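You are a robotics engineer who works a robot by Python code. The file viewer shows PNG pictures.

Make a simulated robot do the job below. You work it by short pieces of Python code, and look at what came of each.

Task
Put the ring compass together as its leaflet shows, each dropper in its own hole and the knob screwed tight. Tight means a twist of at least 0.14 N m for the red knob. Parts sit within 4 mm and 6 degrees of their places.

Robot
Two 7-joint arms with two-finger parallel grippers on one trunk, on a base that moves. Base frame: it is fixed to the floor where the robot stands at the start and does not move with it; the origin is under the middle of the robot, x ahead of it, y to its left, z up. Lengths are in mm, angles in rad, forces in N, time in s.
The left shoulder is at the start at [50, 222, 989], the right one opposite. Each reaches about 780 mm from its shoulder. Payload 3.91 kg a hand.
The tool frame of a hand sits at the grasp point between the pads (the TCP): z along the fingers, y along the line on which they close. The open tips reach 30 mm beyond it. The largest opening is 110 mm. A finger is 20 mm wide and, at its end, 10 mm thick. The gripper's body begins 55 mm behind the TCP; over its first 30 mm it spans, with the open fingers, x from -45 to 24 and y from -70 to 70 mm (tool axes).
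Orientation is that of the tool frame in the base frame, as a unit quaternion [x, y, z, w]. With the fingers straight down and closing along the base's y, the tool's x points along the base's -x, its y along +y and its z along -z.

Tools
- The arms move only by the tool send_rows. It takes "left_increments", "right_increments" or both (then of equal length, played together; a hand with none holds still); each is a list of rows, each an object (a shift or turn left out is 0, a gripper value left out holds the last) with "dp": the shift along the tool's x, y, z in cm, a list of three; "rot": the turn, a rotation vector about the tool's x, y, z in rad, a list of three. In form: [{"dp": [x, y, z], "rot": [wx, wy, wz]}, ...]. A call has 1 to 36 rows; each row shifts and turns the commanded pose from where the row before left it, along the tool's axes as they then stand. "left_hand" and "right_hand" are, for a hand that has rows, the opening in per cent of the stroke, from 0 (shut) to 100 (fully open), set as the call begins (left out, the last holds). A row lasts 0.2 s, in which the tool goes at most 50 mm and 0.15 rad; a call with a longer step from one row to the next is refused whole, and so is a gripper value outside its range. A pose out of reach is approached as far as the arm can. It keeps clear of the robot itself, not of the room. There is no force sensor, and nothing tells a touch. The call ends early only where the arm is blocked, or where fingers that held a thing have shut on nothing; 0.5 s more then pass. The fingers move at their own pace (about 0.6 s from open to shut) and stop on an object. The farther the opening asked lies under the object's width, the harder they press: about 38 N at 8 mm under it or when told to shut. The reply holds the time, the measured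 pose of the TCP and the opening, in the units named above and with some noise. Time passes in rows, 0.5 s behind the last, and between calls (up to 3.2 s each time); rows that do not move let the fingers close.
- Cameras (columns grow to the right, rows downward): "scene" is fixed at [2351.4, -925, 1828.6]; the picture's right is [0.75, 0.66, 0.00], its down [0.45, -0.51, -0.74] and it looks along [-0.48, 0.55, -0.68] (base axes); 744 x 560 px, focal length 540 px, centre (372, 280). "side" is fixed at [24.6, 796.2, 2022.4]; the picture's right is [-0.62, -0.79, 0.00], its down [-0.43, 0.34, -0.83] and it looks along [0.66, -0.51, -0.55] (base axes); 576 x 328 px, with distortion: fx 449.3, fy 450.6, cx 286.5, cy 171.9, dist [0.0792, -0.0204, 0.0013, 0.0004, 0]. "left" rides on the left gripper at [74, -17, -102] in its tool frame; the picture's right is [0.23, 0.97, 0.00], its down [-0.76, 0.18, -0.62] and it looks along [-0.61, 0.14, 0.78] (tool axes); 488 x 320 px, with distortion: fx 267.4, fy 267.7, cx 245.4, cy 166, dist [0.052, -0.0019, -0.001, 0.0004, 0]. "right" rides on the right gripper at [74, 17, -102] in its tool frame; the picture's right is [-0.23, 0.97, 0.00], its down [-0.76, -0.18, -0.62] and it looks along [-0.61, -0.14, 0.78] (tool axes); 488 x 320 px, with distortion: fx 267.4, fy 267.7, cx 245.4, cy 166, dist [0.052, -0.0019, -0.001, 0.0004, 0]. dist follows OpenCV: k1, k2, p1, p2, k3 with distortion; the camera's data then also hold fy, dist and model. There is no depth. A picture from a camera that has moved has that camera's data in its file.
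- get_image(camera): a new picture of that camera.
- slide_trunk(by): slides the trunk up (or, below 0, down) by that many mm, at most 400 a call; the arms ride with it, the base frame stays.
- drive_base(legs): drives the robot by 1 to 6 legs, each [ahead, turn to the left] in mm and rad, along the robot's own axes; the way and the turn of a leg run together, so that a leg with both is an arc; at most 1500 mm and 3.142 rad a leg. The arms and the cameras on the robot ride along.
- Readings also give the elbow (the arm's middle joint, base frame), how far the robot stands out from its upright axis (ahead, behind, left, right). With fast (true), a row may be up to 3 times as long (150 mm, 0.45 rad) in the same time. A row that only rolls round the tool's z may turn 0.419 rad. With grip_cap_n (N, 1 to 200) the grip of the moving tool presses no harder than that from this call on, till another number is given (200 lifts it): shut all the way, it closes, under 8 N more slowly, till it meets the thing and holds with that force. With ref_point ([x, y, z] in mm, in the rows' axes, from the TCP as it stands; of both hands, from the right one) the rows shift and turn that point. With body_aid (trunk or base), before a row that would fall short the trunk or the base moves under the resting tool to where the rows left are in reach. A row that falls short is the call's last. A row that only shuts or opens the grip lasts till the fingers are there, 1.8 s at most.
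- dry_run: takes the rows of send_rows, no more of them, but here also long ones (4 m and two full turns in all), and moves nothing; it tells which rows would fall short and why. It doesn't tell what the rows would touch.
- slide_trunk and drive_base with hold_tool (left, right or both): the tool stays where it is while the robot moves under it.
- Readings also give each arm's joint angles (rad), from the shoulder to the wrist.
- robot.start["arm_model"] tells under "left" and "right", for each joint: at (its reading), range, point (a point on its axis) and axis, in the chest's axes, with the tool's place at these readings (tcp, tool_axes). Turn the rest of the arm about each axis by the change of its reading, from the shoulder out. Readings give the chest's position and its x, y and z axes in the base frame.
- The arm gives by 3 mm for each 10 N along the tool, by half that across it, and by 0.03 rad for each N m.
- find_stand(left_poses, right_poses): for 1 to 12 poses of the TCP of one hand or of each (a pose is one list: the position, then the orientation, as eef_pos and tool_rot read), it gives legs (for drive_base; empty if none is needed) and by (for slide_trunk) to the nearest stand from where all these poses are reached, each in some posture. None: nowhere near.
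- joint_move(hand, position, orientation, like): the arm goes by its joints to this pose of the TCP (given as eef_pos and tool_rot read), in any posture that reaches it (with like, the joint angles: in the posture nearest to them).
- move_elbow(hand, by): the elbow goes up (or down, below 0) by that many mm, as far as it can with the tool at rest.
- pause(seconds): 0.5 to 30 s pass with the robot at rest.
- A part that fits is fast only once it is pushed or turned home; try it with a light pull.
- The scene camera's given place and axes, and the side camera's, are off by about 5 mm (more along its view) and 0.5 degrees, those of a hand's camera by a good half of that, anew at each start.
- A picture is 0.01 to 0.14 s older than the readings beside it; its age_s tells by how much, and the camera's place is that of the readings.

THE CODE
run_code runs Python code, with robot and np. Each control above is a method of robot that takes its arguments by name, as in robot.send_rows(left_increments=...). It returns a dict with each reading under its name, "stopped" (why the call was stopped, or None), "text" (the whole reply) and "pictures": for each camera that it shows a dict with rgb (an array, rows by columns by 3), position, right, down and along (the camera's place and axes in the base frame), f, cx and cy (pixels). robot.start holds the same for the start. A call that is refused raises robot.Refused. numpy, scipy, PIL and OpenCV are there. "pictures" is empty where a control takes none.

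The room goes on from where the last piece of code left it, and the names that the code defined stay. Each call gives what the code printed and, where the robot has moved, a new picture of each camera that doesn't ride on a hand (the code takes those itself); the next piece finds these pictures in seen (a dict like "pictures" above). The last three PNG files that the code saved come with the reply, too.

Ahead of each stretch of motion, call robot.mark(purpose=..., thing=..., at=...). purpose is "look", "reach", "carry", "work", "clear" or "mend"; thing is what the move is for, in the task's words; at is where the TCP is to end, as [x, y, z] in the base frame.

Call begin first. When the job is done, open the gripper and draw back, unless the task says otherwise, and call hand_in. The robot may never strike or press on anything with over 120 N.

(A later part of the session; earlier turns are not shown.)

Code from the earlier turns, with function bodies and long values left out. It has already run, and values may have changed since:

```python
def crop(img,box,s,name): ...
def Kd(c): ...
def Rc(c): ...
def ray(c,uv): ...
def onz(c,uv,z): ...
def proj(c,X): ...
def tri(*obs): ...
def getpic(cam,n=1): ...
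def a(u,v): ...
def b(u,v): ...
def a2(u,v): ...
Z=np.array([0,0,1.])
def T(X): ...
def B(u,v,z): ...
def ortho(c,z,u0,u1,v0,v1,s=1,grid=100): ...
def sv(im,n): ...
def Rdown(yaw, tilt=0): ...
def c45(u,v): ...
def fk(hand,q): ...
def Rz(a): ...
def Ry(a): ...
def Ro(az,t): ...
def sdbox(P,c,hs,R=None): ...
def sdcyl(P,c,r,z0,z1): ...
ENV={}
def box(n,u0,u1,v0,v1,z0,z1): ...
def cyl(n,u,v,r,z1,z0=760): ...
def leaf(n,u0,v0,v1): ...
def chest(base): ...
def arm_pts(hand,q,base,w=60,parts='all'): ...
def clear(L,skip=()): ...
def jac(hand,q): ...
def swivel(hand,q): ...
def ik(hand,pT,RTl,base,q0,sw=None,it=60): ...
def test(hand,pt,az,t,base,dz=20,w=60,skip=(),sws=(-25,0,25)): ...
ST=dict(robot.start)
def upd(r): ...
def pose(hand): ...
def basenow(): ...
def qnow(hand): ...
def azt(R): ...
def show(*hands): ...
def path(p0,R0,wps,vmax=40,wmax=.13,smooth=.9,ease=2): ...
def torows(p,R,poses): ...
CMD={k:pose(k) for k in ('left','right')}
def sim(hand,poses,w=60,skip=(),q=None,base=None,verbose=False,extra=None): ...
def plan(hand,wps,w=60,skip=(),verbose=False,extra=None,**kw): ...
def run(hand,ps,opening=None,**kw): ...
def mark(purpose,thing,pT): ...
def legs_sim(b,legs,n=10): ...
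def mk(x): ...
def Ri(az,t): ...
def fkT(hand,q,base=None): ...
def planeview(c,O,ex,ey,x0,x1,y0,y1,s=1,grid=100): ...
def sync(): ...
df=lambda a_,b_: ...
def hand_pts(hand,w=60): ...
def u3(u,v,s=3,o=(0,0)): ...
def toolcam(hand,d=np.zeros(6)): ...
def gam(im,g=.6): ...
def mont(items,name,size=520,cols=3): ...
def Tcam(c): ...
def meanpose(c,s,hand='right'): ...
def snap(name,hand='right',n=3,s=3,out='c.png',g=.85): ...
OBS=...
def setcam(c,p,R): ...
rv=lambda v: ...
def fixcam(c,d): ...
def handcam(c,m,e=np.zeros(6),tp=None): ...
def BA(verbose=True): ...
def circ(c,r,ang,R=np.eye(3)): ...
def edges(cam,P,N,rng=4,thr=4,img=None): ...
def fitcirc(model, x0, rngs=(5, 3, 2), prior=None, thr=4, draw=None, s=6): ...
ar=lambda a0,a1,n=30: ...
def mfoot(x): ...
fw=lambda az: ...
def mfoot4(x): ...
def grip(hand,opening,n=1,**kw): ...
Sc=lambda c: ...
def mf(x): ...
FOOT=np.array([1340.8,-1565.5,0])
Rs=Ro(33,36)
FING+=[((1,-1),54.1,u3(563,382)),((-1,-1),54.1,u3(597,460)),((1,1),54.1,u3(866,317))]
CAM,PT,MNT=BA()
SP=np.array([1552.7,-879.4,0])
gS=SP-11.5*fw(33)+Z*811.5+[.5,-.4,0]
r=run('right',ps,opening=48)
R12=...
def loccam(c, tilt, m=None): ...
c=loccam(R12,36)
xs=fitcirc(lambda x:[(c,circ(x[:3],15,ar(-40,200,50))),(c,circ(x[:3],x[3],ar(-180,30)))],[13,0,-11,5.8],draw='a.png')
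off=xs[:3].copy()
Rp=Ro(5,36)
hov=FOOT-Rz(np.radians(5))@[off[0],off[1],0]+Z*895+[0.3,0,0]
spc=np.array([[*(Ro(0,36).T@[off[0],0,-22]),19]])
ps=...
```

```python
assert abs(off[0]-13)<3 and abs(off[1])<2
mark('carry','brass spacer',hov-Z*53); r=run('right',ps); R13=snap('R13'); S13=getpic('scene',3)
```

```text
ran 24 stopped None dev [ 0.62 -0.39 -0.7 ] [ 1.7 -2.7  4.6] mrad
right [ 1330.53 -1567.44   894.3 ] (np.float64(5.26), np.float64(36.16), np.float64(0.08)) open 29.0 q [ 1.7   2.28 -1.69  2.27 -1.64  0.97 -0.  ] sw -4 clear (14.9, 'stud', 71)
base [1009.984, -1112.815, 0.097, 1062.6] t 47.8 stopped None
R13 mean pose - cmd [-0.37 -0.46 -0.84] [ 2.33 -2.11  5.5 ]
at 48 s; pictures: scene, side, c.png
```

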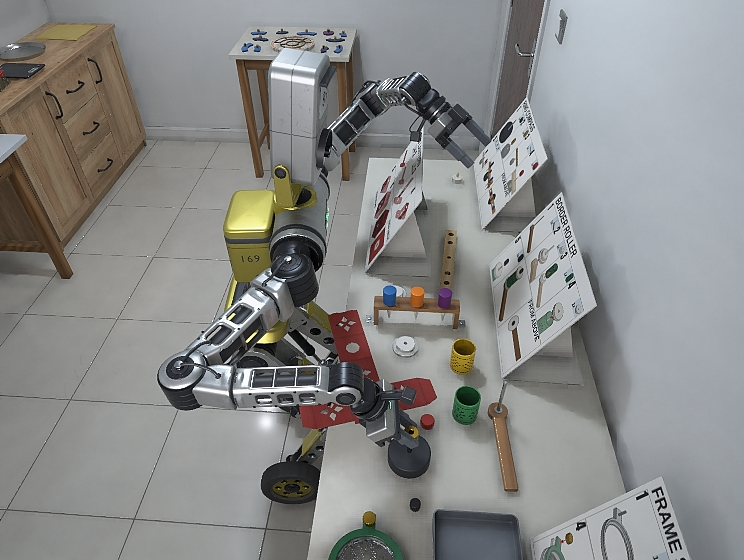

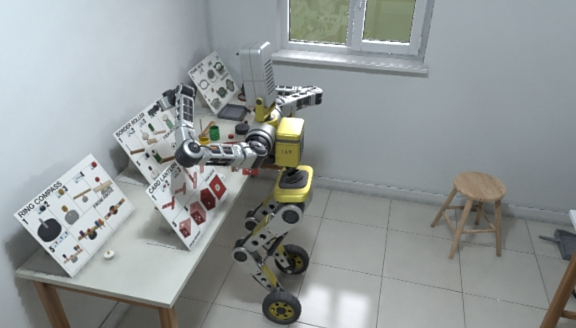

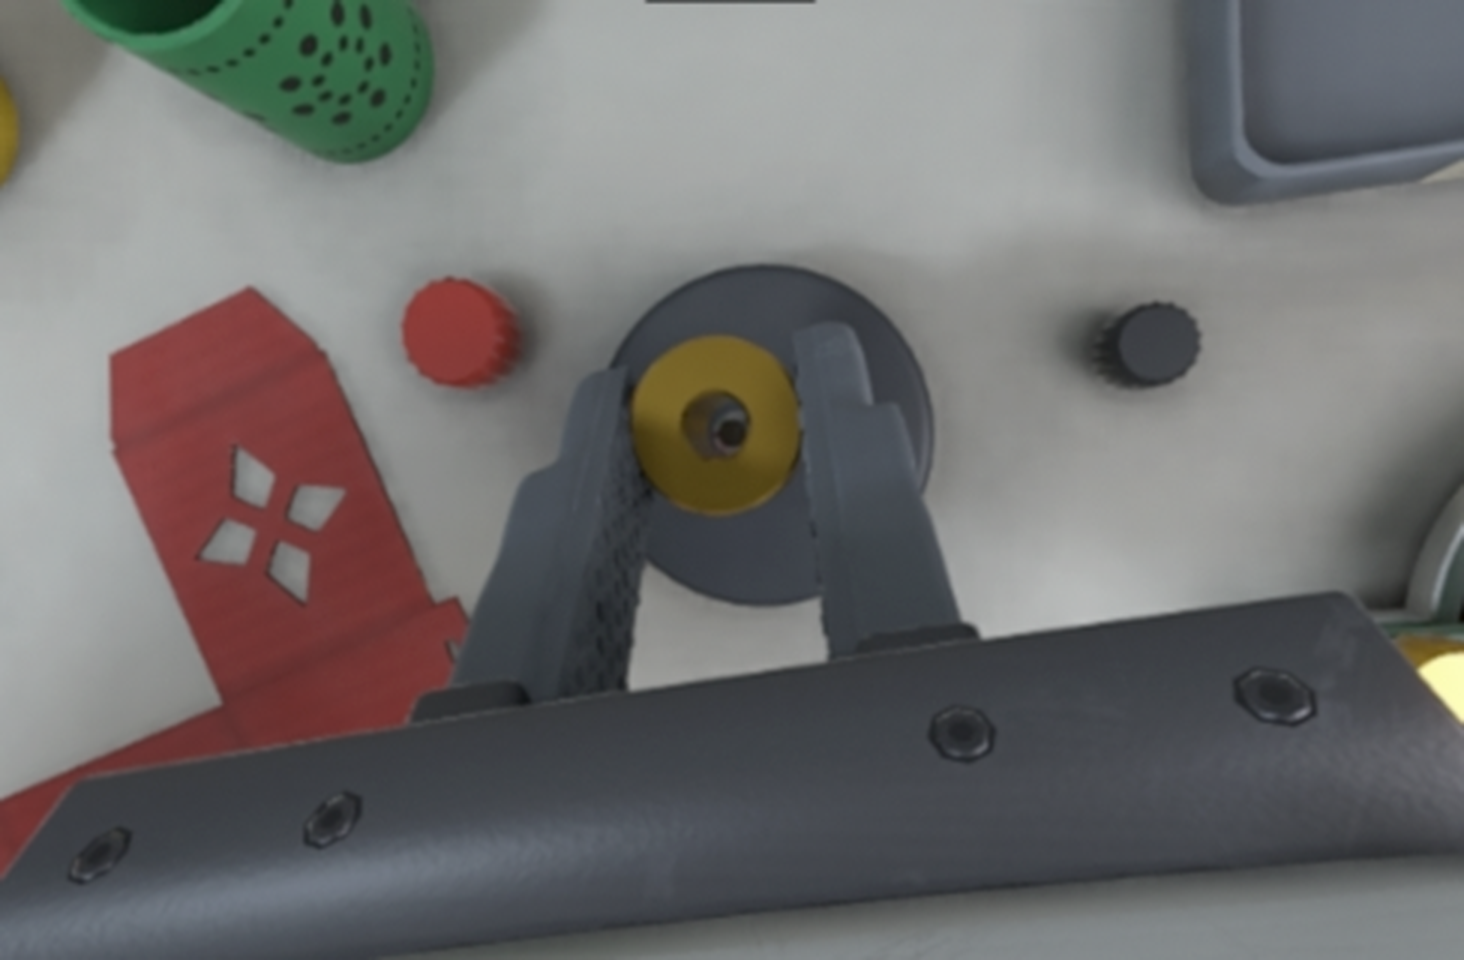

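```python
c=handcam(R13,MNT)
xs=fitcirc(lambda x:[(c,circ(x[:3],15,ar(-40,200,50))),(c,circ(x[:3],5.9,ar(-180,30)))],[1341,-1565.5,881.5])
xf=fitcirc(lambda x:[(c,circ(x[:3],45,ar(-100,55,50))),(c,circ(x[:3],45,ar(140,190,15)))],[1341,-1565.5,806],draw='a.png')
print('stud tip',onz(c,u3(731,432),855))
mont([(gam(R13['rgb'],.5),220,122,40),(gam(S13['rgb'],.7),385,405,60)],'b.png',600,2)
```

```text
fit [ 1340.63 -1566.15   882.85] med res 0.28 n 80
fit [ 1340.36 -1564.74   805.24] med res 0.08 n 65
stud tip [ 1340.43 -1564.69   855.  ]
at 48 s; pictures: a.png, b.png
```

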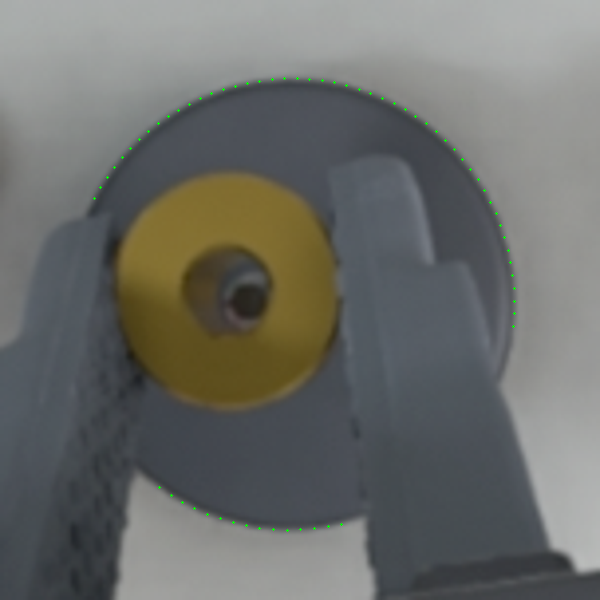

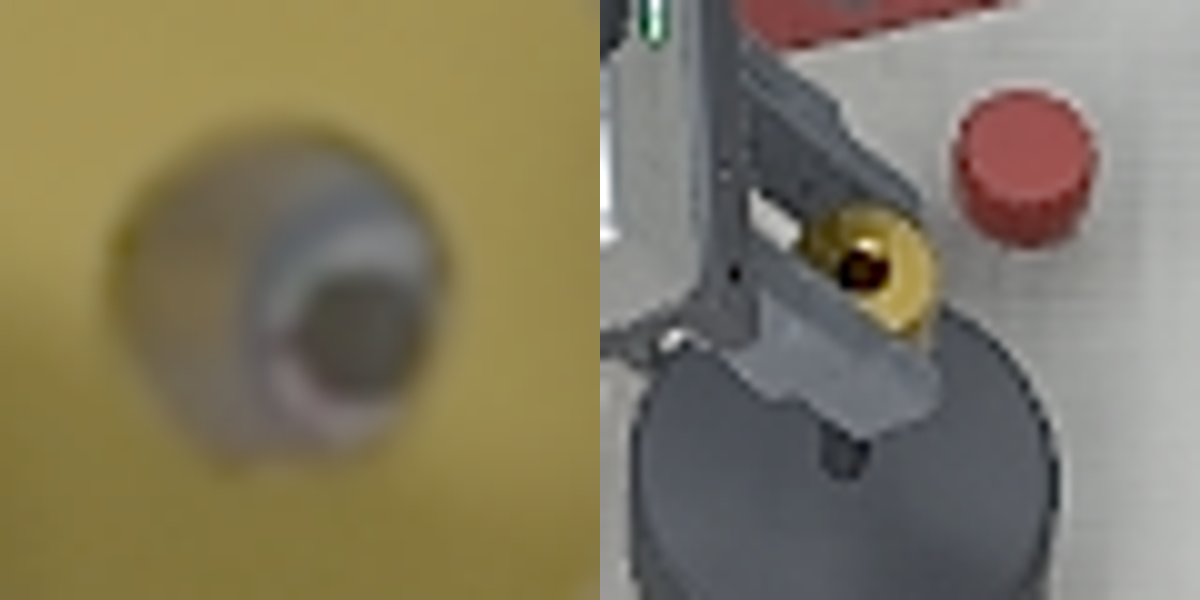

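```python
p1=CMD['right'][0]+[-.25,1.3,0]
ps=path(*CMD['right'],[(p1-Z*3,Rp,5),(p1-Z*16,Rp,7),([p1[0],p1[1],840.3],Rp,10)],smooth=.3)
mark('carry','brass spacer',ps[-1][0]); r=run('right',ps); R14=snap('R14',s=2)
c=handcam(R14,MNT)
xs=fitcirc(lambda x:[(c,circ(x[:3],15,ar(-40,200,50)))],[1340.5,-1565,829])
xf=fitcirc(lambda x:[(c,circ(x[:3],45,ar(-100,100,50)))],[1340.5,-1565,806],draw='a.png')
```

```text
ran 9 stopped None dev [-0.55  0.9   4.  ] [-0.2 -6.8  6.6] mrad
right [ 1329.11 -1564.85   844.3 ] (np.float64(5.38), np.float64(36.39), np.float64(-0.04)) open 29.0 q [ 1.7   2.27 -1.89  2.24 -1.78  0.81  0.01] sw 2 clear (8.3, 'foot', 83)
base [1011.805, -1112.566, 0.097, 1064.5] t 49.8 stopped None
R14 mean pose - cmd [-1.41 -0.06  4.24] [ 0.48 -6.61  6.11]
fit [ 1339.25 -1564.68   833.96] med res 0.16 n 50
fit [ 1338.9  -1564.41   805.85] med res 0.04 n 49
at 50 s; pictures: scene, side, c.png, a.png
```

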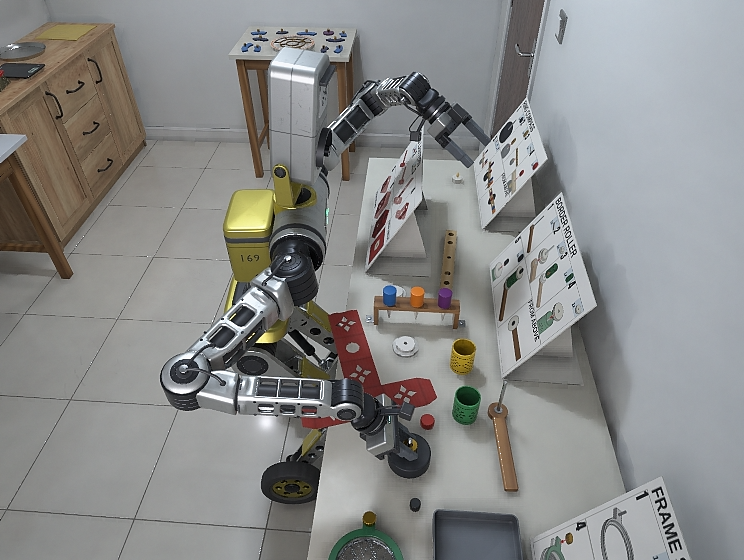

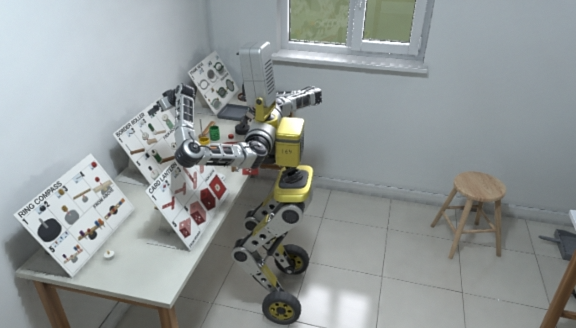

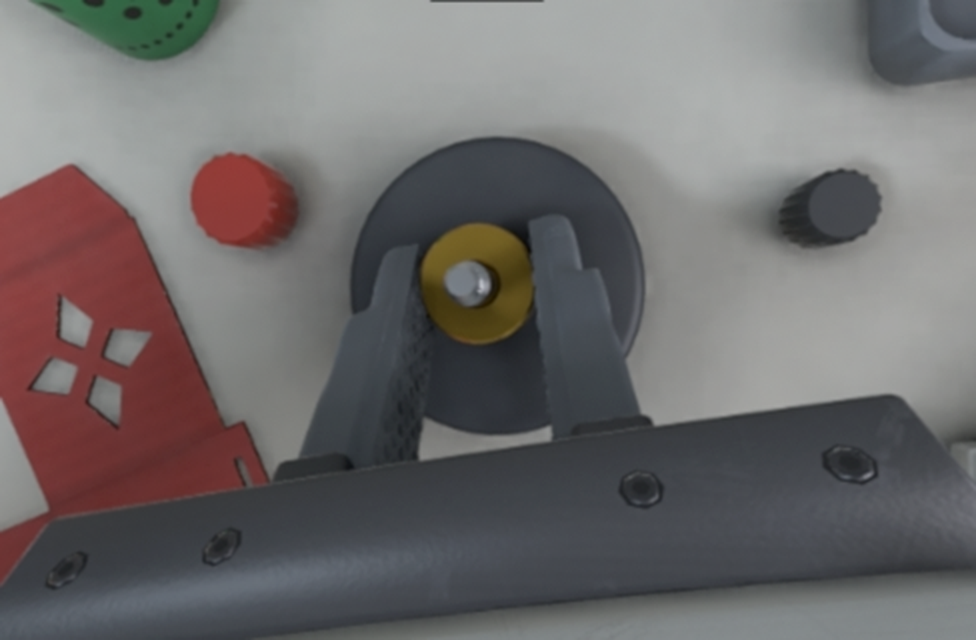

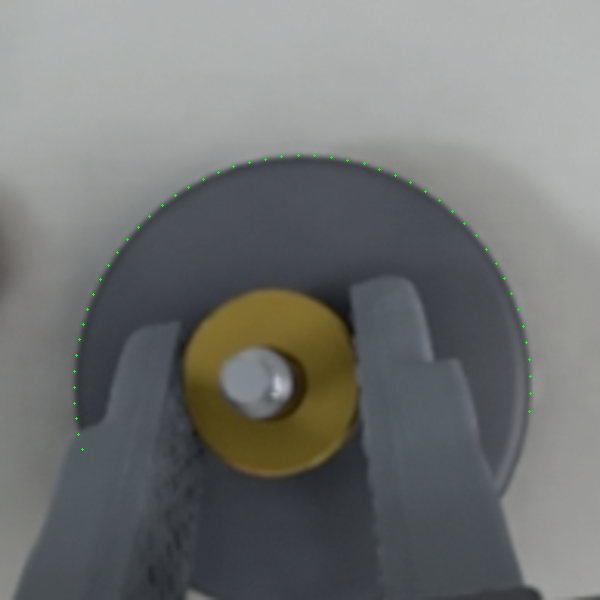

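```python
FOOT=np.array([1340.2,-1565.0,0]); cyl('foot',*FOOT[:2],45,808); cyl('spacer',*FOOT[:2],15,832)
def sdpts(P,L): return (np.linalg.norm(P[:,None]-L[None,:,:3],axis=2)-L[None,:,3]).min(1)
ENV['lefthand']=(sdpts,(arm_pts('left',qnow('left'),basenow(),110),))
PIV=np.array([1446,-911,0.]); AZB=84.6; Rb_=Ro(AZB,25); gB=PIV-fw(AZB)*36+Z*810.5
p0=CMD['right'][0]
psB=plan('right',[(p0+Z*70,Rp,28),([1440,-1440,965],Ro(25,33)),([1490,-1170,965],Ro(58,28)),(gB+[8,-50,105],Ro(80,25)),(gB+Z*50,Rb_,25)],w=56,skip=('table',),vmax=44,smooth=1.2,verbose=True)
q=sim('right',psB+[(gB,Rb_)],56,skip=('table','spacer','foot','stud'))
bm=np.array([[*(Ro(0,25).T@[36+s,y,-27.5]),9] for s in np.linspace(-170,128,16) for y in (-8,8)])
AZ=18; Rq=Ro(AZ,25); hovB=FOOT-fw(AZ)*36+Z*895
ps2=path(gB,Rb_,[(gB+[12,-3,45],Rb_,22),([1490,-1070,920],Rb_),([1480,-1250,968],Ro(70,25)),([1400,-1450,965],Ro(40,25)),(hovB+Z*32,Rq),(hovB,Rq,14)],vmax=40,smooth=1.2)
sim('right',ps2,32,q=q,extra=bm,skip=('table',),verbose=True); print(robot.dry_run(right_increments=torows(*CMD['right'],psB[::2]+[(gB,Rb_)]+ps2[::2]+ps2[-1:]))['text'])
```

```text
0 [ 1330. -1565.   849.] [ 5. 36. -0.] [ 1.69  2.27 -1.87  2.25 -1.77  0.84  0.02] 1 0.0 (12.4, 'spacer', 83)
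1 [ 1331. -1564.   867.] [ 5. 36. -0.] [ 1.69  2.27 -1.8   2.27 -1.73  0.89  0.02] -1 0.0 (15.2, 'spacer', 83)
2 [ 1337. -1557.   892.] [ 6. 36. -0.] [ 1.7   2.25 -1.7   2.28 -1.67  0.97  0.03] -3 0.0 (19.5, 'stud', 83)
3 [ 1351. -1542.   913.] [ 9. 35. -0.] [ 1.7   2.18 -1.63  2.29 -1.63  1.04  0.06] -5 0.0 (35.0, 'stud', 83)
4 [ 1372. -1517.   930.] [13. 35. -0.] [ 1.71  2.06 -1.58  2.28 -1.61  1.1   0.11] -6 0.0 (63.8, 'stud', 83)
5 [ 1397. -1487.   943.] [17. 34. -0.] [ 1.72  1.92 -1.54  2.26 -1.59  1.14  0.15] -7 0.0 (71.4, 'green', 71)
6 [ 1420. -1453.   954.] [22. 33. -0.] [ 1.72  1.77 -1.52  2.22 -1.57  1.18  0.18] -7 0.0 (75.0, 'green', 83)
7 [ 1438. -1416.   961.] [28. 33. -0.] [ 1.73  1.63 -1.51  2.2  -1.56  1.2   0.21] -7 0.0 (73.0, 'axle', 84)
8 [ 1451. -1376.   964.] [33. 32. -0.] [ 1.73  1.49 -1.5   2.18 -1.56  1.21  0.24] -6 0.0 (75.1, 'axle', 83)
9 [ 1460. -1333.   965.] [38. 31. -0.] [ 1.73  1.35 -1.51  2.16 -1.57  1.21  0.26] -5 0.0 (84.7, 'yellow', 71)
10 [ 1468. -1290.   965.] [43. 30. -0.] [ 1.72  1.21 -1.51  2.12 -1.56  1.21  0.28] -3 0.0 (85.0, 'yellow', 83)
11 [ 1475. -1247.   965.] [49. 29. -0.] [ 1.72  1.06 -1.51  2.06 -1.56  1.21  0.27] -2 0.0 (59.8, 'purple', 71)
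12 [ 1480. -1204.   963.] [54. 29. -0.] [ 1.71  0.92 -1.52  1.99 -1.55  1.2   0.25] -1 0.0 (45.7, 'purple', 71)
13 [ 1481. -1162.   958.] [59. 28. -0.] [ 1.7   0.78 -1.52  1.92 -1.54  1.19  0.22] 0 0.0 (45.6, 'purple', 71)
14 [ 1477. -1121.   950.] [64. 27. -0.] [ 1.69  0.66 -1.53  1.86 -1.54  1.18  0.2 ] 0 0.0 (61.1, 'purple', 71)
15 [ 1469. -1080.   939.] [69. 26. -0.] [ 1.67  0.53 -1.54  1.79 -1.55  1.17  0.16] 1 0.0 (80.2, 'purple', 63)
16 [ 1461. -1041.   926.] [74. 26. -0.] [ 1.65  0.41 -1.56  1.72 -1.55  1.16  0.12] 1 0.0 (64.9, 'lefthand', 18)
17 [ 1454. -1009.   912.] [78. 25. -0.] [ 1.62  0.3  -1.57  1.64 -1.56  1.14  0.08] 1 0.0 (47.0, 'lanternL', 26)
18 [1449. -984.  896.] [81. 25. -0.] [ 1.59  0.22 -1.58  1.57 -1.57  1.12  0.04] 1 0.0 (41.5, 'lanternL', 26)
19 [1445. -964.  879.] [83. 25. -0.] [ 1.56  0.16 -1.6   1.51 -1.58  1.1   0.  ] 1 0.0 (45.0, 'lanternL', 18)
20 [1444. -953.  867.] [84. 25. -0.] [ 1.54  0.12 -1.61  1.47 -1.59  1.08 -0.02] 1 0.0 (38.5, 'lanternL', 18)
21 [1443. -947.  860.] [85. 25.  0.] [ 1.53  0.1  -1.62  1.45 -1.6   1.08 -0.03] 1 0.0 (36.3, 'lanternL', 18)
sim right 22 rows worst (12.4, 'spacer', 83, 0) err 0.0 q end [ 1.53  0.1  -1.62  1.45 -1.6   1.08 -0.03] sw 1
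dry: every row is in reach
sim right 23 rows worst (29.1, 'prop', 72, 22) err 0.0 q end [ 1.44  0.09 -1.68  1.42 -1.66  1.   -0.04] sw 1
0 [1445. -948.  817.] [85. 25. -0.] [ 1.45  0.09 -1.67  1.42 -1.65  1.01 -0.05] 1 0.1 (42.5, 'prop', 72)
1 [1448. -952.  831.] [85. 25. -0.] [ 1.48  0.11 -1.65  1.42 -1.63  1.03 -0.06] 1 0.0 (47.6, 'prop', 72)
2 [1455. -962.  850.] [85. 25. -0.] [ 1.51  0.14 -1.63  1.45 -1.59  1.06 -0.08] 1 0.0 (39.8, 'rack', 95)
3 [1463. -982.  869.] [85. 25. -0.] [ 1.54  0.2  -1.6   1.48 -1.56  1.09 -0.11] 0 0.0 (20.0, 'rack', 95)
4 [ 1472. -1010.   886.] [84. 25. -0.] [ 1.56  0.29 -1.58  1.53 -1.52  1.13 -0.15] 0 0.0 (4.2, 'rack', 96)
5 [ 1479. -1042.   903.] [84. 25. -0.] [ 1.59  0.38 -1.56  1.58 -1.48  1.16 -0.18] 0 0.0 (11.9, 'purple', 96)
6 [ 1485. -1076.   918.] [83. 25. -0.] [ 1.61  0.48 -1.54  1.64 -1.45  1.19 -0.21] -1 0.0 (19.0, 'purple', 100)
7 [ 1486. -1111.   930.] [81. 25. -0.] [ 1.63  0.59 -1.52  1.7  -1.43  1.22 -0.21] -1 0.0 (24.1, 'purple', 102)
8 [ 1485. -1148.   941.] [78. 25.  0.] [ 1.64  0.7  -1.51  1.77 -1.41  1.24 -0.21] -2 0.0 (31.0, 'purple', 106)
9 [ 1483. -1185.   950.] [75. 25. -0.] [ 1.66  0.82 -1.5   1.83 -1.39  1.26 -0.2 ] -2 0.0 (37.5, 'purple', 71)
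10 [ 1479. -1221.   958.] [72. 25.  0.] [ 1.68  0.93 -1.48  1.88 -1.37  1.29 -0.2 ] -3 0.0 (51.9, 'purple', 112)
11 [ 1472. -1258.   964.] [68. 25. -0.] [ 1.69  1.05 -1.48  1.93 -1.36  1.31 -0.19] -4 0.0 (62.2, 'purple', 116)
12 [ 1461. -1294.   966.] [63. 25. -0.] [ 1.7   1.17 -1.47  1.99 -1.36  1.32 -0.17] -5 0.0 (73.2, 'purple', 118)
13 [ 1448. -1329.   967.] [58. 25. -0.] [ 1.71  1.3  -1.47  2.05 -1.36  1.33 -0.15] -6 0.0 (79.1, 'yellow', 109)
14 [ 1434. -1365.   966.] [53. 25.  0.] [ 1.72  1.43 -1.46  2.1  -1.36  1.35 -0.14] -7 0.0 (78.6, 'yellow', 113)
15 [ 1419. -1400.   965.] [47. 25. -0.] [ 1.72  1.55 -1.46  2.13 -1.37  1.36 -0.14] -8 0.0 (77.5, 'yellow', 118)
16 [ 1403. -1434.   962.] [42. 25. -0.] [ 1.72  1.68 -1.45  2.15 -1.37  1.37 -0.15] -9 0.0 (75.5, 'green', 113)
17 [ 1384. -1467.   957.] [37. 25.  0.] [ 1.72  1.8  -1.46  2.17 -1.38  1.38 -0.16] -9 0.0 (54.9, 'axle', 123)
18 [ 1364. -1498.   950.] [32. 25. -0.] [ 1.72  1.92 -1.46  2.19 -1.39  1.37 -0.18] -10 0.0 (30.2, 'axle', 125)
19 [ 1343. -1526.   941.] [27. 25. -0.] [ 1.72  2.04 -1.48  2.19 -1.4   1.36 -0.21] -10 0.0 (38.8, 'axle', 125)
20 [ 1325. -1550.   931.] [23. 25.  0.] [ 1.71  2.13 -1.5   2.18 -1.42  1.35 -0.24] -9 0.0 (39.5, 'stud', 109)
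21 [ 1313. -1566.   920.] [20. 25. -0.] [ 1.71  2.19 -1.53  2.18 -1.44  1.32 -0.27] -8 0.0 (27.9, 'stud', 111)
22 [ 1308. -1574.   908.] [18. 25. -0.] [ 1.71  2.22 -1.57  2.17 -1.46  1.28 -0.28] -7 0.0 (16.1, 'stud', 111)
23 [ 1306. -1576.   899.] [18. 25. -0.] [ 1.7   2.23 -1.6   2.17 -1.48  1.26 -0.29] -6 0.0 (8.1, 'stud', 113)
24 [ 1306. -1576.   895.] [18. 25. -0.] [ 1.7   2.23 -1.62  2.17 -1.48  1.24 -0.29] -6 0.0 (4.0, 'stud', 113)
sim right 25 rows worst (4.0, 'stud', 113, 24) err 0.1 q end [ 1.7   2.23 -1.62  2.17 -1.48  1.24 -0.29] sw -6
every row is in reach
at 50 s; pictures: scene, side
```

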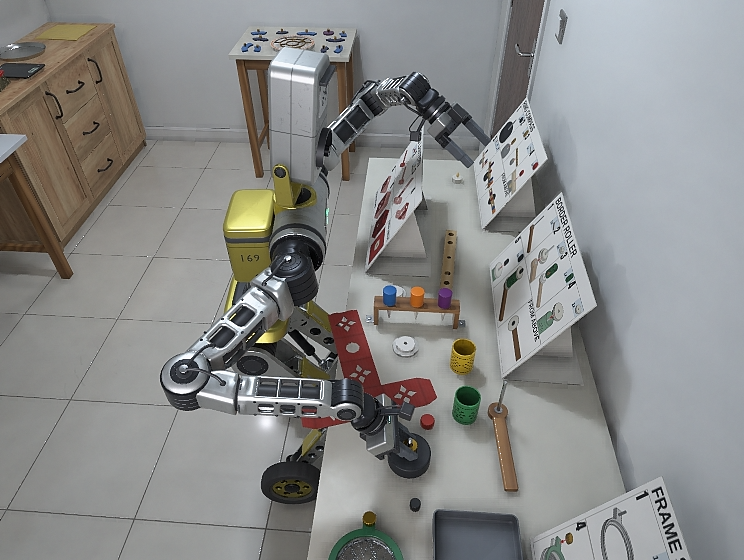

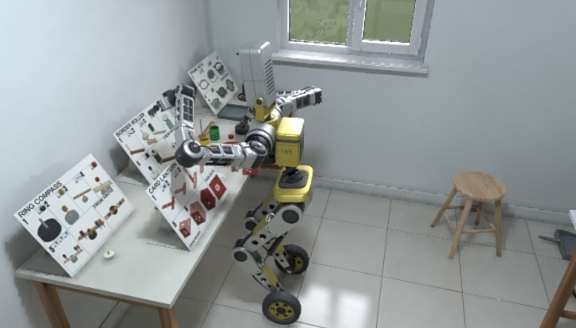

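```python
mark('clear','brass spacer',p0+Z*70); run('right',[(p0+Z*3,Rp)]*3,opening=56); R15=snap('R15',out='a.png',s=2)
psB=path(*CMD['right'],[(p0+Z*72,Rp,28),([1440,-1440,965],Ro(25,33)),([1490,-1170,965],Ro(58,28)),(gB+[8,-50,105],Ro(80,25)),(gB+Z*50,Rb_,25)],vmax=44,smooth=1.2)
assert ST['right_opening']>50
mark('reach','beam',gB); r=run('right',psB); R16=snap('R16'); S16=getpic('scene',3)
```

```text
ran 3 stopped None dev [ 0.92 -0.47 -1.8 ] [0.3 1.7 6.2] mrad
right [ 1330.58 -1566.22   841.5 ] (np.float64(5.36), np.float64(35.91), np.float64(0.02)) open 55.9 q [ 1.69  2.27 -1.89  2.24 -1.78  0.82  0.01] sw 2 clear (6.2, 'foot', 83)
base [1010.822, -1113.2, 0.097, 1064.2] t 50.5 stopped None
R15 mean pose - cmd [-0.17 -0.94 -1.29] [1.46 1.36 5.54]
ran 22 stopped None dev [-2.14  0.39 -0.5 ] [-2.2  3.5  3.1] mrad
right [1440.48 -946.45  860.  ] (np.float64(84.78), np.float64(24.86), np.float64(0.19)) open 55.9 q [ 1.52  0.1  -1.61  1.45 -1.6   1.09 -0.04] sw 0 clear (36.3, 'lanternL', 18)
base [1010.822, -1113.2, 0.097, 1063.9] t 55.4 stopped None
R16 mean pose - cmd [-1.89 -0.03  0.25] [-1.77  3.73  1.93]
at 55 s; pictures: scene, side, a.png, c.png
```

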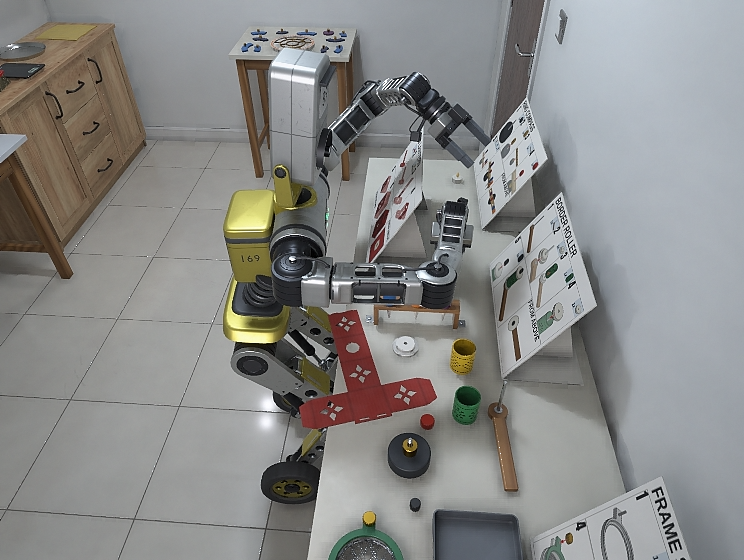

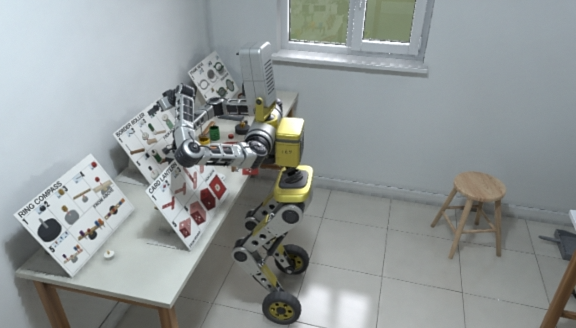

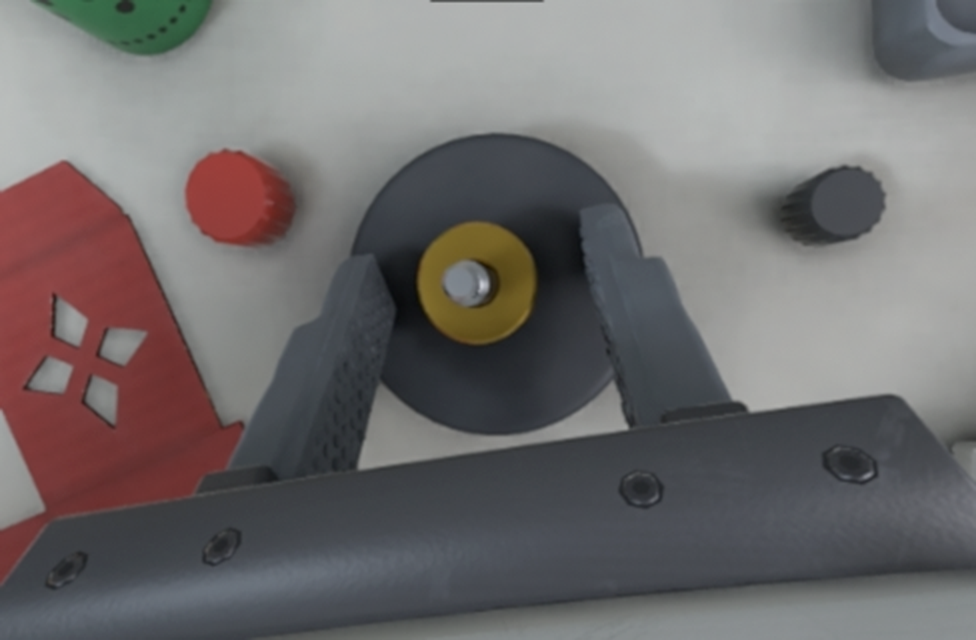

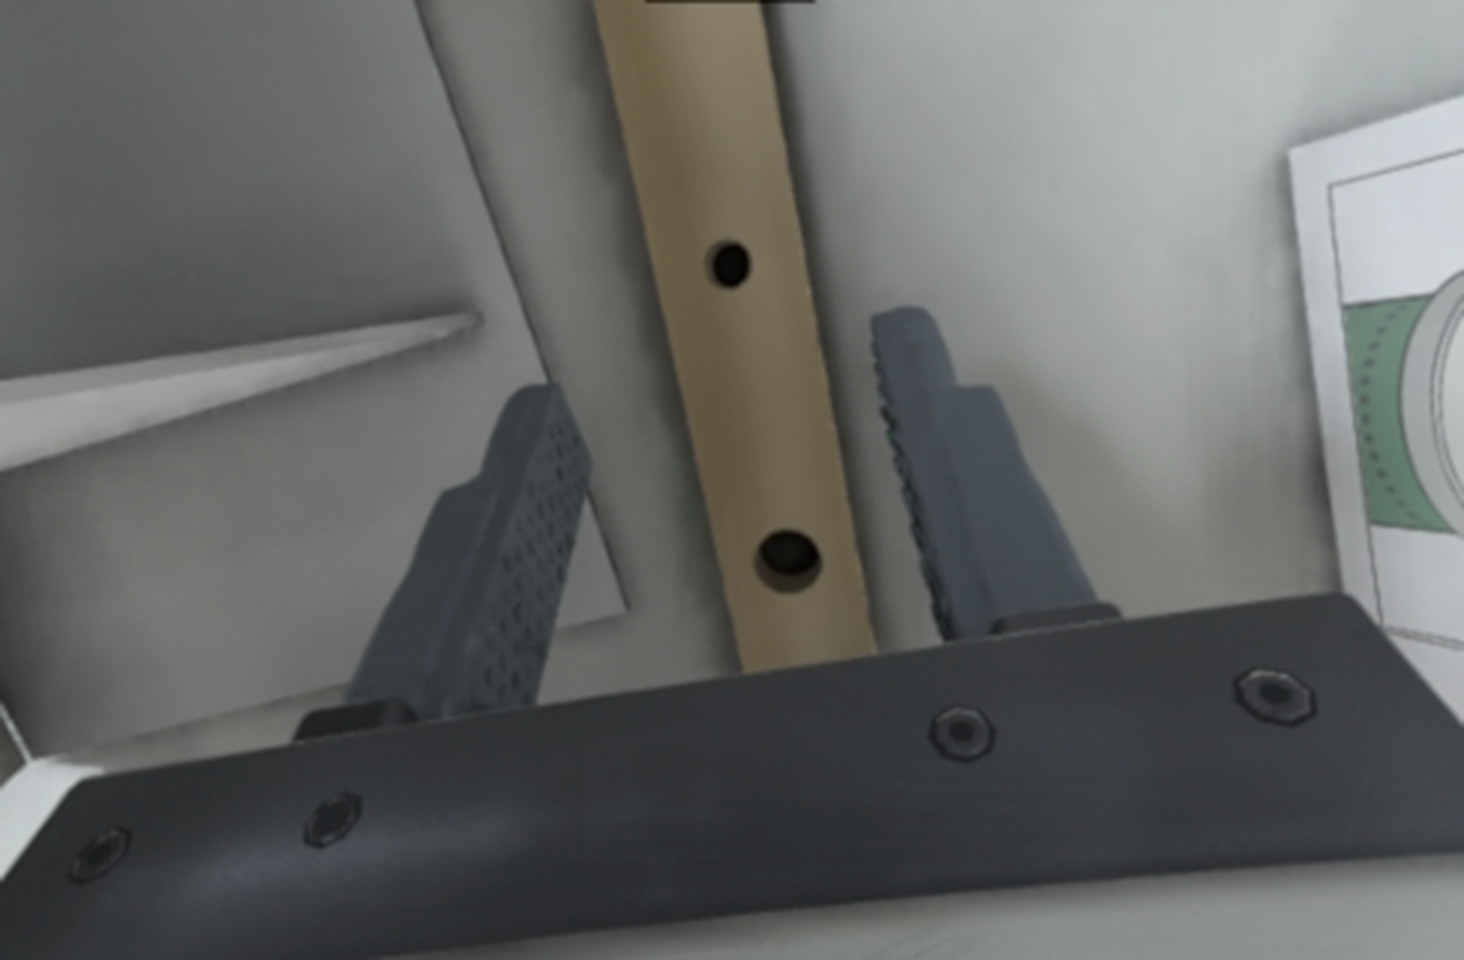

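```python
OBS['h0']['R16']=u3(727,264); OBS['h72']['R16']=u3(788,561); OBS['br_bl']['R16']=u3(1288,151); OBS['br_bl']['R12']=u3(983,451); OBS['hm114']['R12']=u3(160,710); OBS['rc_br']['R12']=u3(168,161)
CAM,PT,MNT=BA(False); print({k:PT[k] for k in ('h0','h72','hm114','br_bl','stud2','knob')})
c=handcam(R16,MNT)
def line(p,az,y,s0,s1,n=25): return np.array(p)+np.linspace(s0,s1,n)[:,None]*fw(az)+y*fw(az+90)
xb=fitcirc(lambda x:[(c,line([x[0],x[1],790],x[2],x[3],-85,60)),(c,line([x[0],x[1],790],x[2],-x[3],-85,60)),(c,circ([x[0],x[1],790],x[4],ar(-80,100))),(c,circ(np.array([x[0],x[1],790])-x[5]*fw(x[2]),x[6],ar(0,200)))],[1446,-911,84.6,16,5.9,72,8],draw='a.png')
```

```text
cost 42.98901462979501 S [-4.31  0.2  -4.41  5.22  3.83  2.13] D [-1.31 -0.43  0.28 -4.17  1.58  1.21] 
mount [ 0.03  3.45  3.92  3.85  1.53 -1.86] +- [0.35 0.3  0.96 1.68 2.18 1.34] finger [-0.22 -0.96]
{'h0': array([1445.48, -910.58,  790.5 ]), 'h72': array([1439.13, -982.5 ,  790.95]), 'hm114': array([1455.84, -796.12,  790.87]), 'br_bl': array([1565.49, -924.69,  781.47]), 'stud2': array([ 1339.76, -1565.49,   854.82]), 'knob': array([ 1378.68, -1478.17,   794.75])}
fit [1445.17 -910.38   84.8    17.29    5.08   72.77    8.44] med res 0.11 n 110
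at 55 s; pictures: a.png
```

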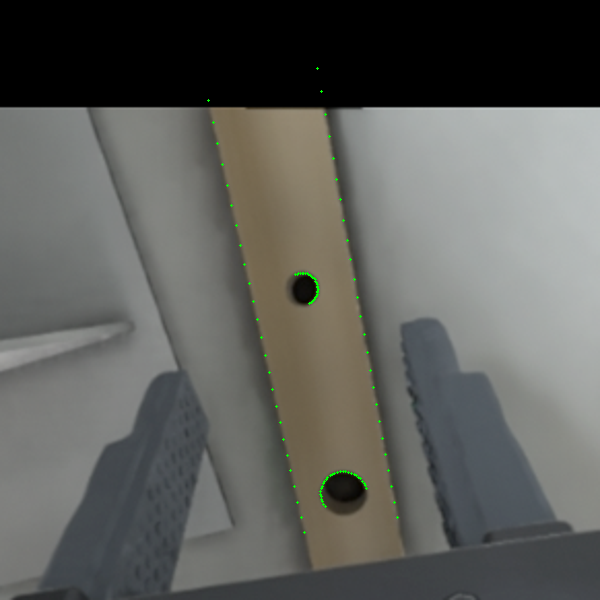

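```python
PIV=np.array([1445.2,-910.4,0]); gB=PIV-fw(84.8)*33+Z*809.5+[1.9,0,0]; Rb_=Ro(84.7,25)
ps=path(*CMD['right'],[(gB+Z*25,Rb_,16),(gB,Rb_,11)]); r=run('right',ps,opening=50); R17=snap('R17',out=None)
assert r['stopped'] is None
grip('right',0,grip_cap_n=38); R18=snap('R18',s=2)
c=loccam(R18,25)
def mbeam(c,s0=-45,s1=35): return lambda x:[(c,line(x[:3],x[3],17,s0+45,s1)),(c,line(x[:3],x[3],-17,s0+45,s1)),(c,circ(x[:3],x[4],ar(0,350,40)))]
print(onz(c,(0,0),0)*0)
bm=np.array([[*(Ro(0,25).T@[33+s,y,-26.5]),9] for s in np.linspace(-170,128,16) for y in (-9,9)])
hovB=FOOT-fw(AZ)*33+Z*895
ps2=plan('right',[(gB+[30,-3,70],Rb_,24),([1492,-1060,935],Rb_),([1470,-1250,970],Ro(70,25)),([1380,-1450,968],Ro(42,25)),(hovB+Z*36,Rq),(hovB,Rq,14)],w=34,vmax=38,smooth=1.1,extra=bm,skip=('table',),verbose=True)
```

```text
ran 6 stopped None dev [-0.93  0.54  1.3 ] [ 2.3 -0.9 -0.6] mrad
right [1443.18 -942.72  810.8 ] (np.float64(84.67), np.float64(25.14), np.float64(-0.04)) open 50.4 q [ 1.43  0.07 -1.66  1.4  -1.67  1.01 -0.05] sw -1 clear (3.5, 'table', 71)
base [1010.621, -1113.299, 0.097, 1064.0] t 57.0 stopped None
R17 mean pose - cmd [-1.05 -0.05  1.91] [ 1.98 -0.63 -0.75]
right [1442.6  -942.66  810.8 ] (np.float64(84.78), np.float64(25.25), np.float64(-0.01)) open 33.3 q [ 1.43  0.08 -1.66  1.4  -1.67  1.01 -0.05] sw -1 clear (3.7, 'table', 83)
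base [1010.621, -1113.299, 0.097, 1063.9] t 57.9 stopped None
R18 mean pose - cmd [-1.64 -0.11  1.59] [ 4.44 -0.13  1.56]
[0. 0. 0.]
0 [1447. -944.  817.] [85. 25.  0.] [ 1.44  0.07 -1.65  1.38 -1.65  1.02 -0.07] -1 0.0 (41.6, 'prop2', 22)
1 [1453. -945.  831.] [85. 25.  0.] [ 1.46  0.08 -1.63  1.37 -1.62  1.05 -0.09] -1 0.0 (46.3, 'prop2', 22)
2 [1463. -948.  853.] [85. 25.  0.] [ 1.5   0.08 -1.6   1.35 -1.58  1.09 -0.12] -1 0.0 (51.0, 'rack', 95)
3 [1471. -958.  873.] [85. 25.  0.] [ 1.53  0.11 -1.57  1.36 -1.55  1.12 -0.15] -1 0.0 (41.4, 'rack', 95)
4 [1478. -979.  892.] [85. 25. -0.] [ 1.56  0.17 -1.55  1.4  -1.52  1.16 -0.17] -1 0.0 (27.5, 'rack', 96)
5 [ 1483. -1008.   909.] [85. 25.  0.] [ 1.58  0.26 -1.53  1.46 -1.49  1.19 -0.19] -2 0.0 (22.3, 'purple', 96)
6 [ 1487. -1042.   924.] [84. 25. -0.] [ 1.6   0.37 -1.51  1.54 -1.46  1.22 -0.21] -2 0.0 (18.9, 'purple', 96)
7 [ 1488. -1077.   936.] [83. 25. -0.] [ 1.62  0.47 -1.49  1.61 -1.43  1.24 -0.21] -2 0.0 (24.6, 'purple', 100)
8 [ 1485. -1113.   944.] [80. 25. -0.] [ 1.63  0.59 -1.48  1.7  -1.42  1.26 -0.2 ] -3 0.0 (29.9, 'purple', 104)
9 [ 1481. -1150.   952.] [78. 25. -0.] [ 1.64  0.71 -1.47  1.78 -1.41  1.28 -0.19] -3 0.0 (35.2, 'purple', 106)
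10 [ 1477. -1187.   958.] [75. 25.  0.] [ 1.65  0.82 -1.45  1.85 -1.39  1.3  -0.18] -4 0.0 (40.5, 'purple', 71)
11 [ 1471. -1224.   964.] [72. 25. -0.] [ 1.66  0.94 -1.44  1.9  -1.37  1.31 -0.18] -4 0.0 (50.8, 'purple', 114)
12 [ 1462. -1260.   968.] [68. 25. -0.] [ 1.67  1.06 -1.43  1.97 -1.36  1.33 -0.17] -5 0.0 (58.4, 'purple', 116)
13 [ 1449. -1295.   969.] [64. 25. -0.] [ 1.68  1.19 -1.42  2.03 -1.36  1.34 -0.15] -6 0.0 (65.7, 'purple', 120)
14 [ 1434. -1329.   969.] [59. 25. -0.] [ 1.68  1.32 -1.42  2.09 -1.35  1.35 -0.14] -7 0.0 (76.3, 'purple', 122)
15 [ 1419. -1364.   969.] [54. 25. -0.] [ 1.69  1.46 -1.41  2.14 -1.35  1.36 -0.14] -7 0.0 (82.3, 'yellow', 113)
16 [ 1403. -1398.   968.] [49. 25. -0.] [ 1.69  1.59 -1.4   2.17 -1.34  1.38 -0.15] -8 0.0 (81.6, 'yellow', 118)
17 [ 1387. -1432.   966.] [44. 25.  0.] [ 1.7   1.71 -1.4   2.19 -1.34  1.39 -0.17] -9 0.0 (79.5, 'yellow', 124)
18 [ 1370. -1466.   961.] [39. 25. -0.] [ 1.69  1.84 -1.41  2.2  -1.34  1.39 -0.19] -10 0.0 (68.9, 'axle', 123)
19 [ 1353. -1498.   953.] [33. 25. -0.] [ 1.69  1.96 -1.42  2.21 -1.36  1.38 -0.21] -10 0.0 (43.5, 'axle', 125)
20 [ 1335. -1528.   944.] [27. 25. -0.] [ 1.68  2.06 -1.44  2.2  -1.38  1.36 -0.23] -9 0.0 (50.3, 'axle', 125)
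21 [ 1321. -1553.   934.] [22. 25. -0.] [ 1.68  2.14 -1.47  2.18 -1.4   1.34 -0.25] -8 0.0 (42.8, 'stud', 111)
22 [ 1313. -1568.   922.] [19. 25. -0.] [ 1.68  2.19 -1.51  2.17 -1.43  1.3  -0.26] -7 0.0 (30.5, 'stud', 111)
23 [ 1309. -1574.   909.] [18. 25.  0.] [ 1.67  2.21 -1.55  2.17 -1.45  1.26 -0.27] -6 0.0 (18.2, 'stud', 113)
24 [ 1309. -1575.   900.] [18. 25. -0.] [ 1.67  2.21 -1.59  2.17 -1.47  1.23 -0.28] -5 0.0 (9.4, 'stud', 113)
25 [ 1309. -1575.   895.] [18. 25. -0.] [ 1.67  2.22 -1.6   2.17 -1.48  1.22 -0.28] -4 0.0 (5.2, 'stud', 113)
sim right 26 rows worst (5.2, 'stud', 113, 25) err 0.0 q end [ 1.67  2.22 -1.6   2.17 -1.48  1.22 -0.28] sw -4
dry: every row is in reach
at 58 s; pictures: scene, side, c.png
```

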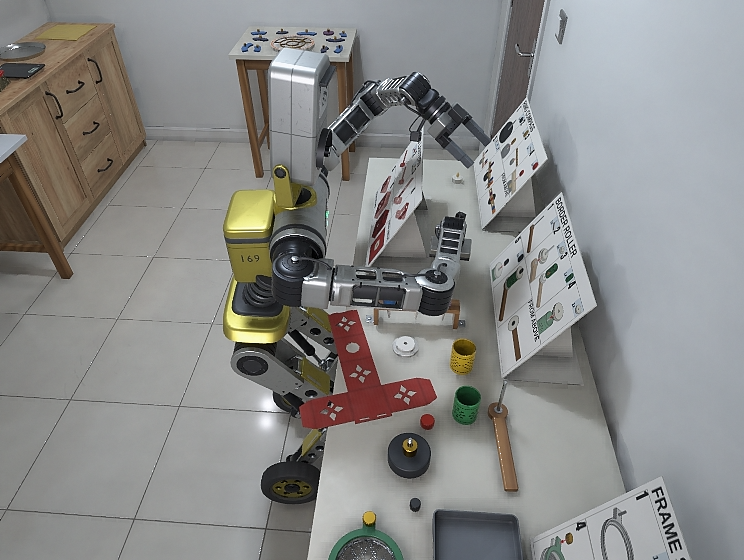

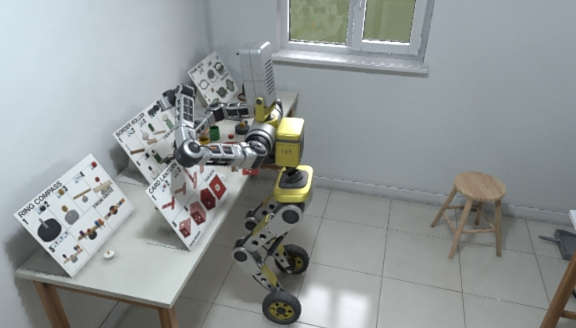

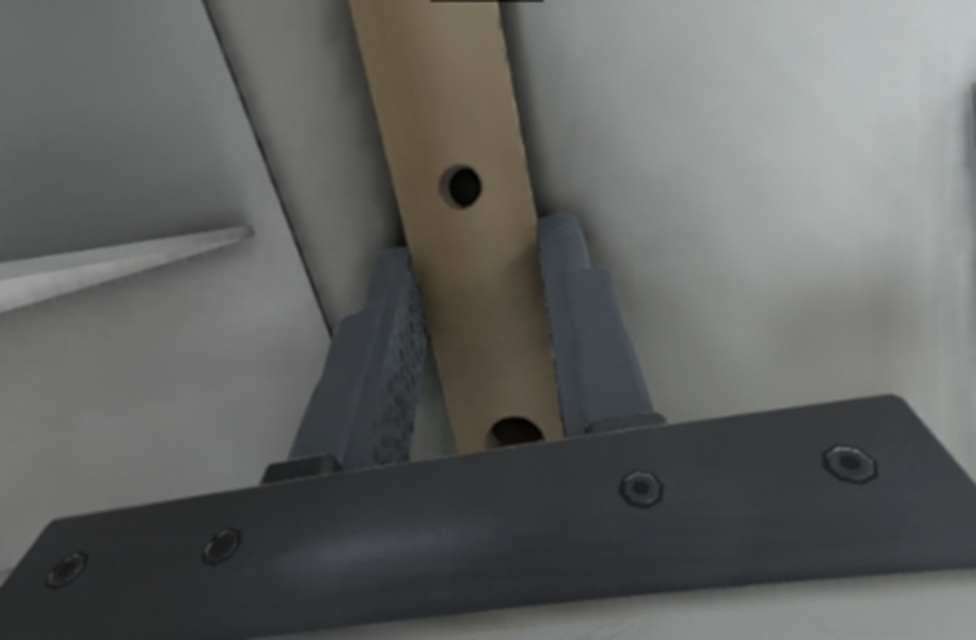

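```python
def mbeam(c): return lambda x:[(c,line(x[:3],x[3],17,-5,45)),(c,line(x[:3],x[3],-17,-5,45)),(c,circ(x[:3],x[4],ar(-175,-5,30)))]
xb0=fitcirc(mbeam(loccam(R18,25)),[33,0,-19,0,5.5])
hovB=FOOT-Rz(np.radians(AZ))@[xb0[0],xb0[1],0]+Z*897+[0.3,.7,0]
mark('carry','beam',hovB-Z*30)
ps=path(*CMD['right'],[(gB+[30,-4,75],Rb_,24)]); run('right',ps); R19=snap('R19',out=None)
xb1=fitcirc(mbeam(loccam(R19,25)),xb0)
assert np.abs(xb1-xb0)[:3].max()<1.5
ps2=path(*CMD['right'],[([1494,-1060,940],Rb_),([1470,-1250,970],Ro(70,25)),([1380,-1450,968],Ro(42,25)),(hovB+Z*36,Rq),(hovB,Rq,14)],vmax=38,smooth=1.1)
sim('right',ps2,34,extra=bm,skip=('table',))
r=run('right',ps2); R20=snap('R20'); S20=getpic('scene',3)
c=handcam(R20,MNT)
xb=fitcirc(mbeam(c),[1340.2,-1565,877,AZ,5.5],draw='a.png')
xf=fitcirc(lambda x:[(c,circ(x[:3],45,ar(-90,-20,30))),(c,circ(x[:3],45,ar(65,115,30)))],[1340.2,-1565,806],draw='b.png')
```

```text
fit [ 32.72  -0.03 -18.46  -0.01   5.08] med res 0.13 n 80
ran 6 stopped None dev [-0.02 -0.72 -0.6 ] [ 4.3 -0.5  1.4] mrad
right [1474.09 -947.98  883.9 ] (np.float64(84.78), np.float64(25.25), np.float64(-0.01)) open 33.3 q [ 1.54  0.08 -1.55  1.32 -1.53  1.14 -0.16] sw -2 clear (60.5, 'lefthand', 18)
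base [1010.882, -1113.121, 0.097, 1063.9] t 59.5 stopped None
R19 mean pose - cmd [-1.25 -1.    0.15] [ 3.91 -0.07  1.54]
fit [ 32.78  -0.03 -19.08   0.1    5.36] med res 0.15 n 79
sim right 23 rows worst (7.1, 'stud', 113, 22) err 0.0 q end [ 1.66  2.21 -1.59  2.17 -1.47  1.22 -0.28] sw -4
ran 23 stopped None dev [ 1.21 -1.64 -2.2 ] [ 4.1 -3.6  4.8] mrad
right [ 1310.58 -1576.03   894.8 ] (np.float64(18.27), np.float64(25.27), np.float64(0.16)) open 33.3 q [ 1.68  2.21 -1.6   2.16 -1.47  1.23 -0.29] sw -5 clear (24.1, 'stud', 72)
base [1012.041, -1113.247, 0.097, 1062.3] t 64.4 stopped None
R20 mean pose - cmd [ 0.76 -1.65 -1.63] [ 3.69 -2.56  5.06]
fit [ 1341.21 -1565.66   876.82    18.21     5.28] med res 0.13 n 79
fit [ 1339.88 -1565.65   805.38] med res 0.06 n 59
at 64 s; pictures: scene, side, c.png, a.png, b.png
```

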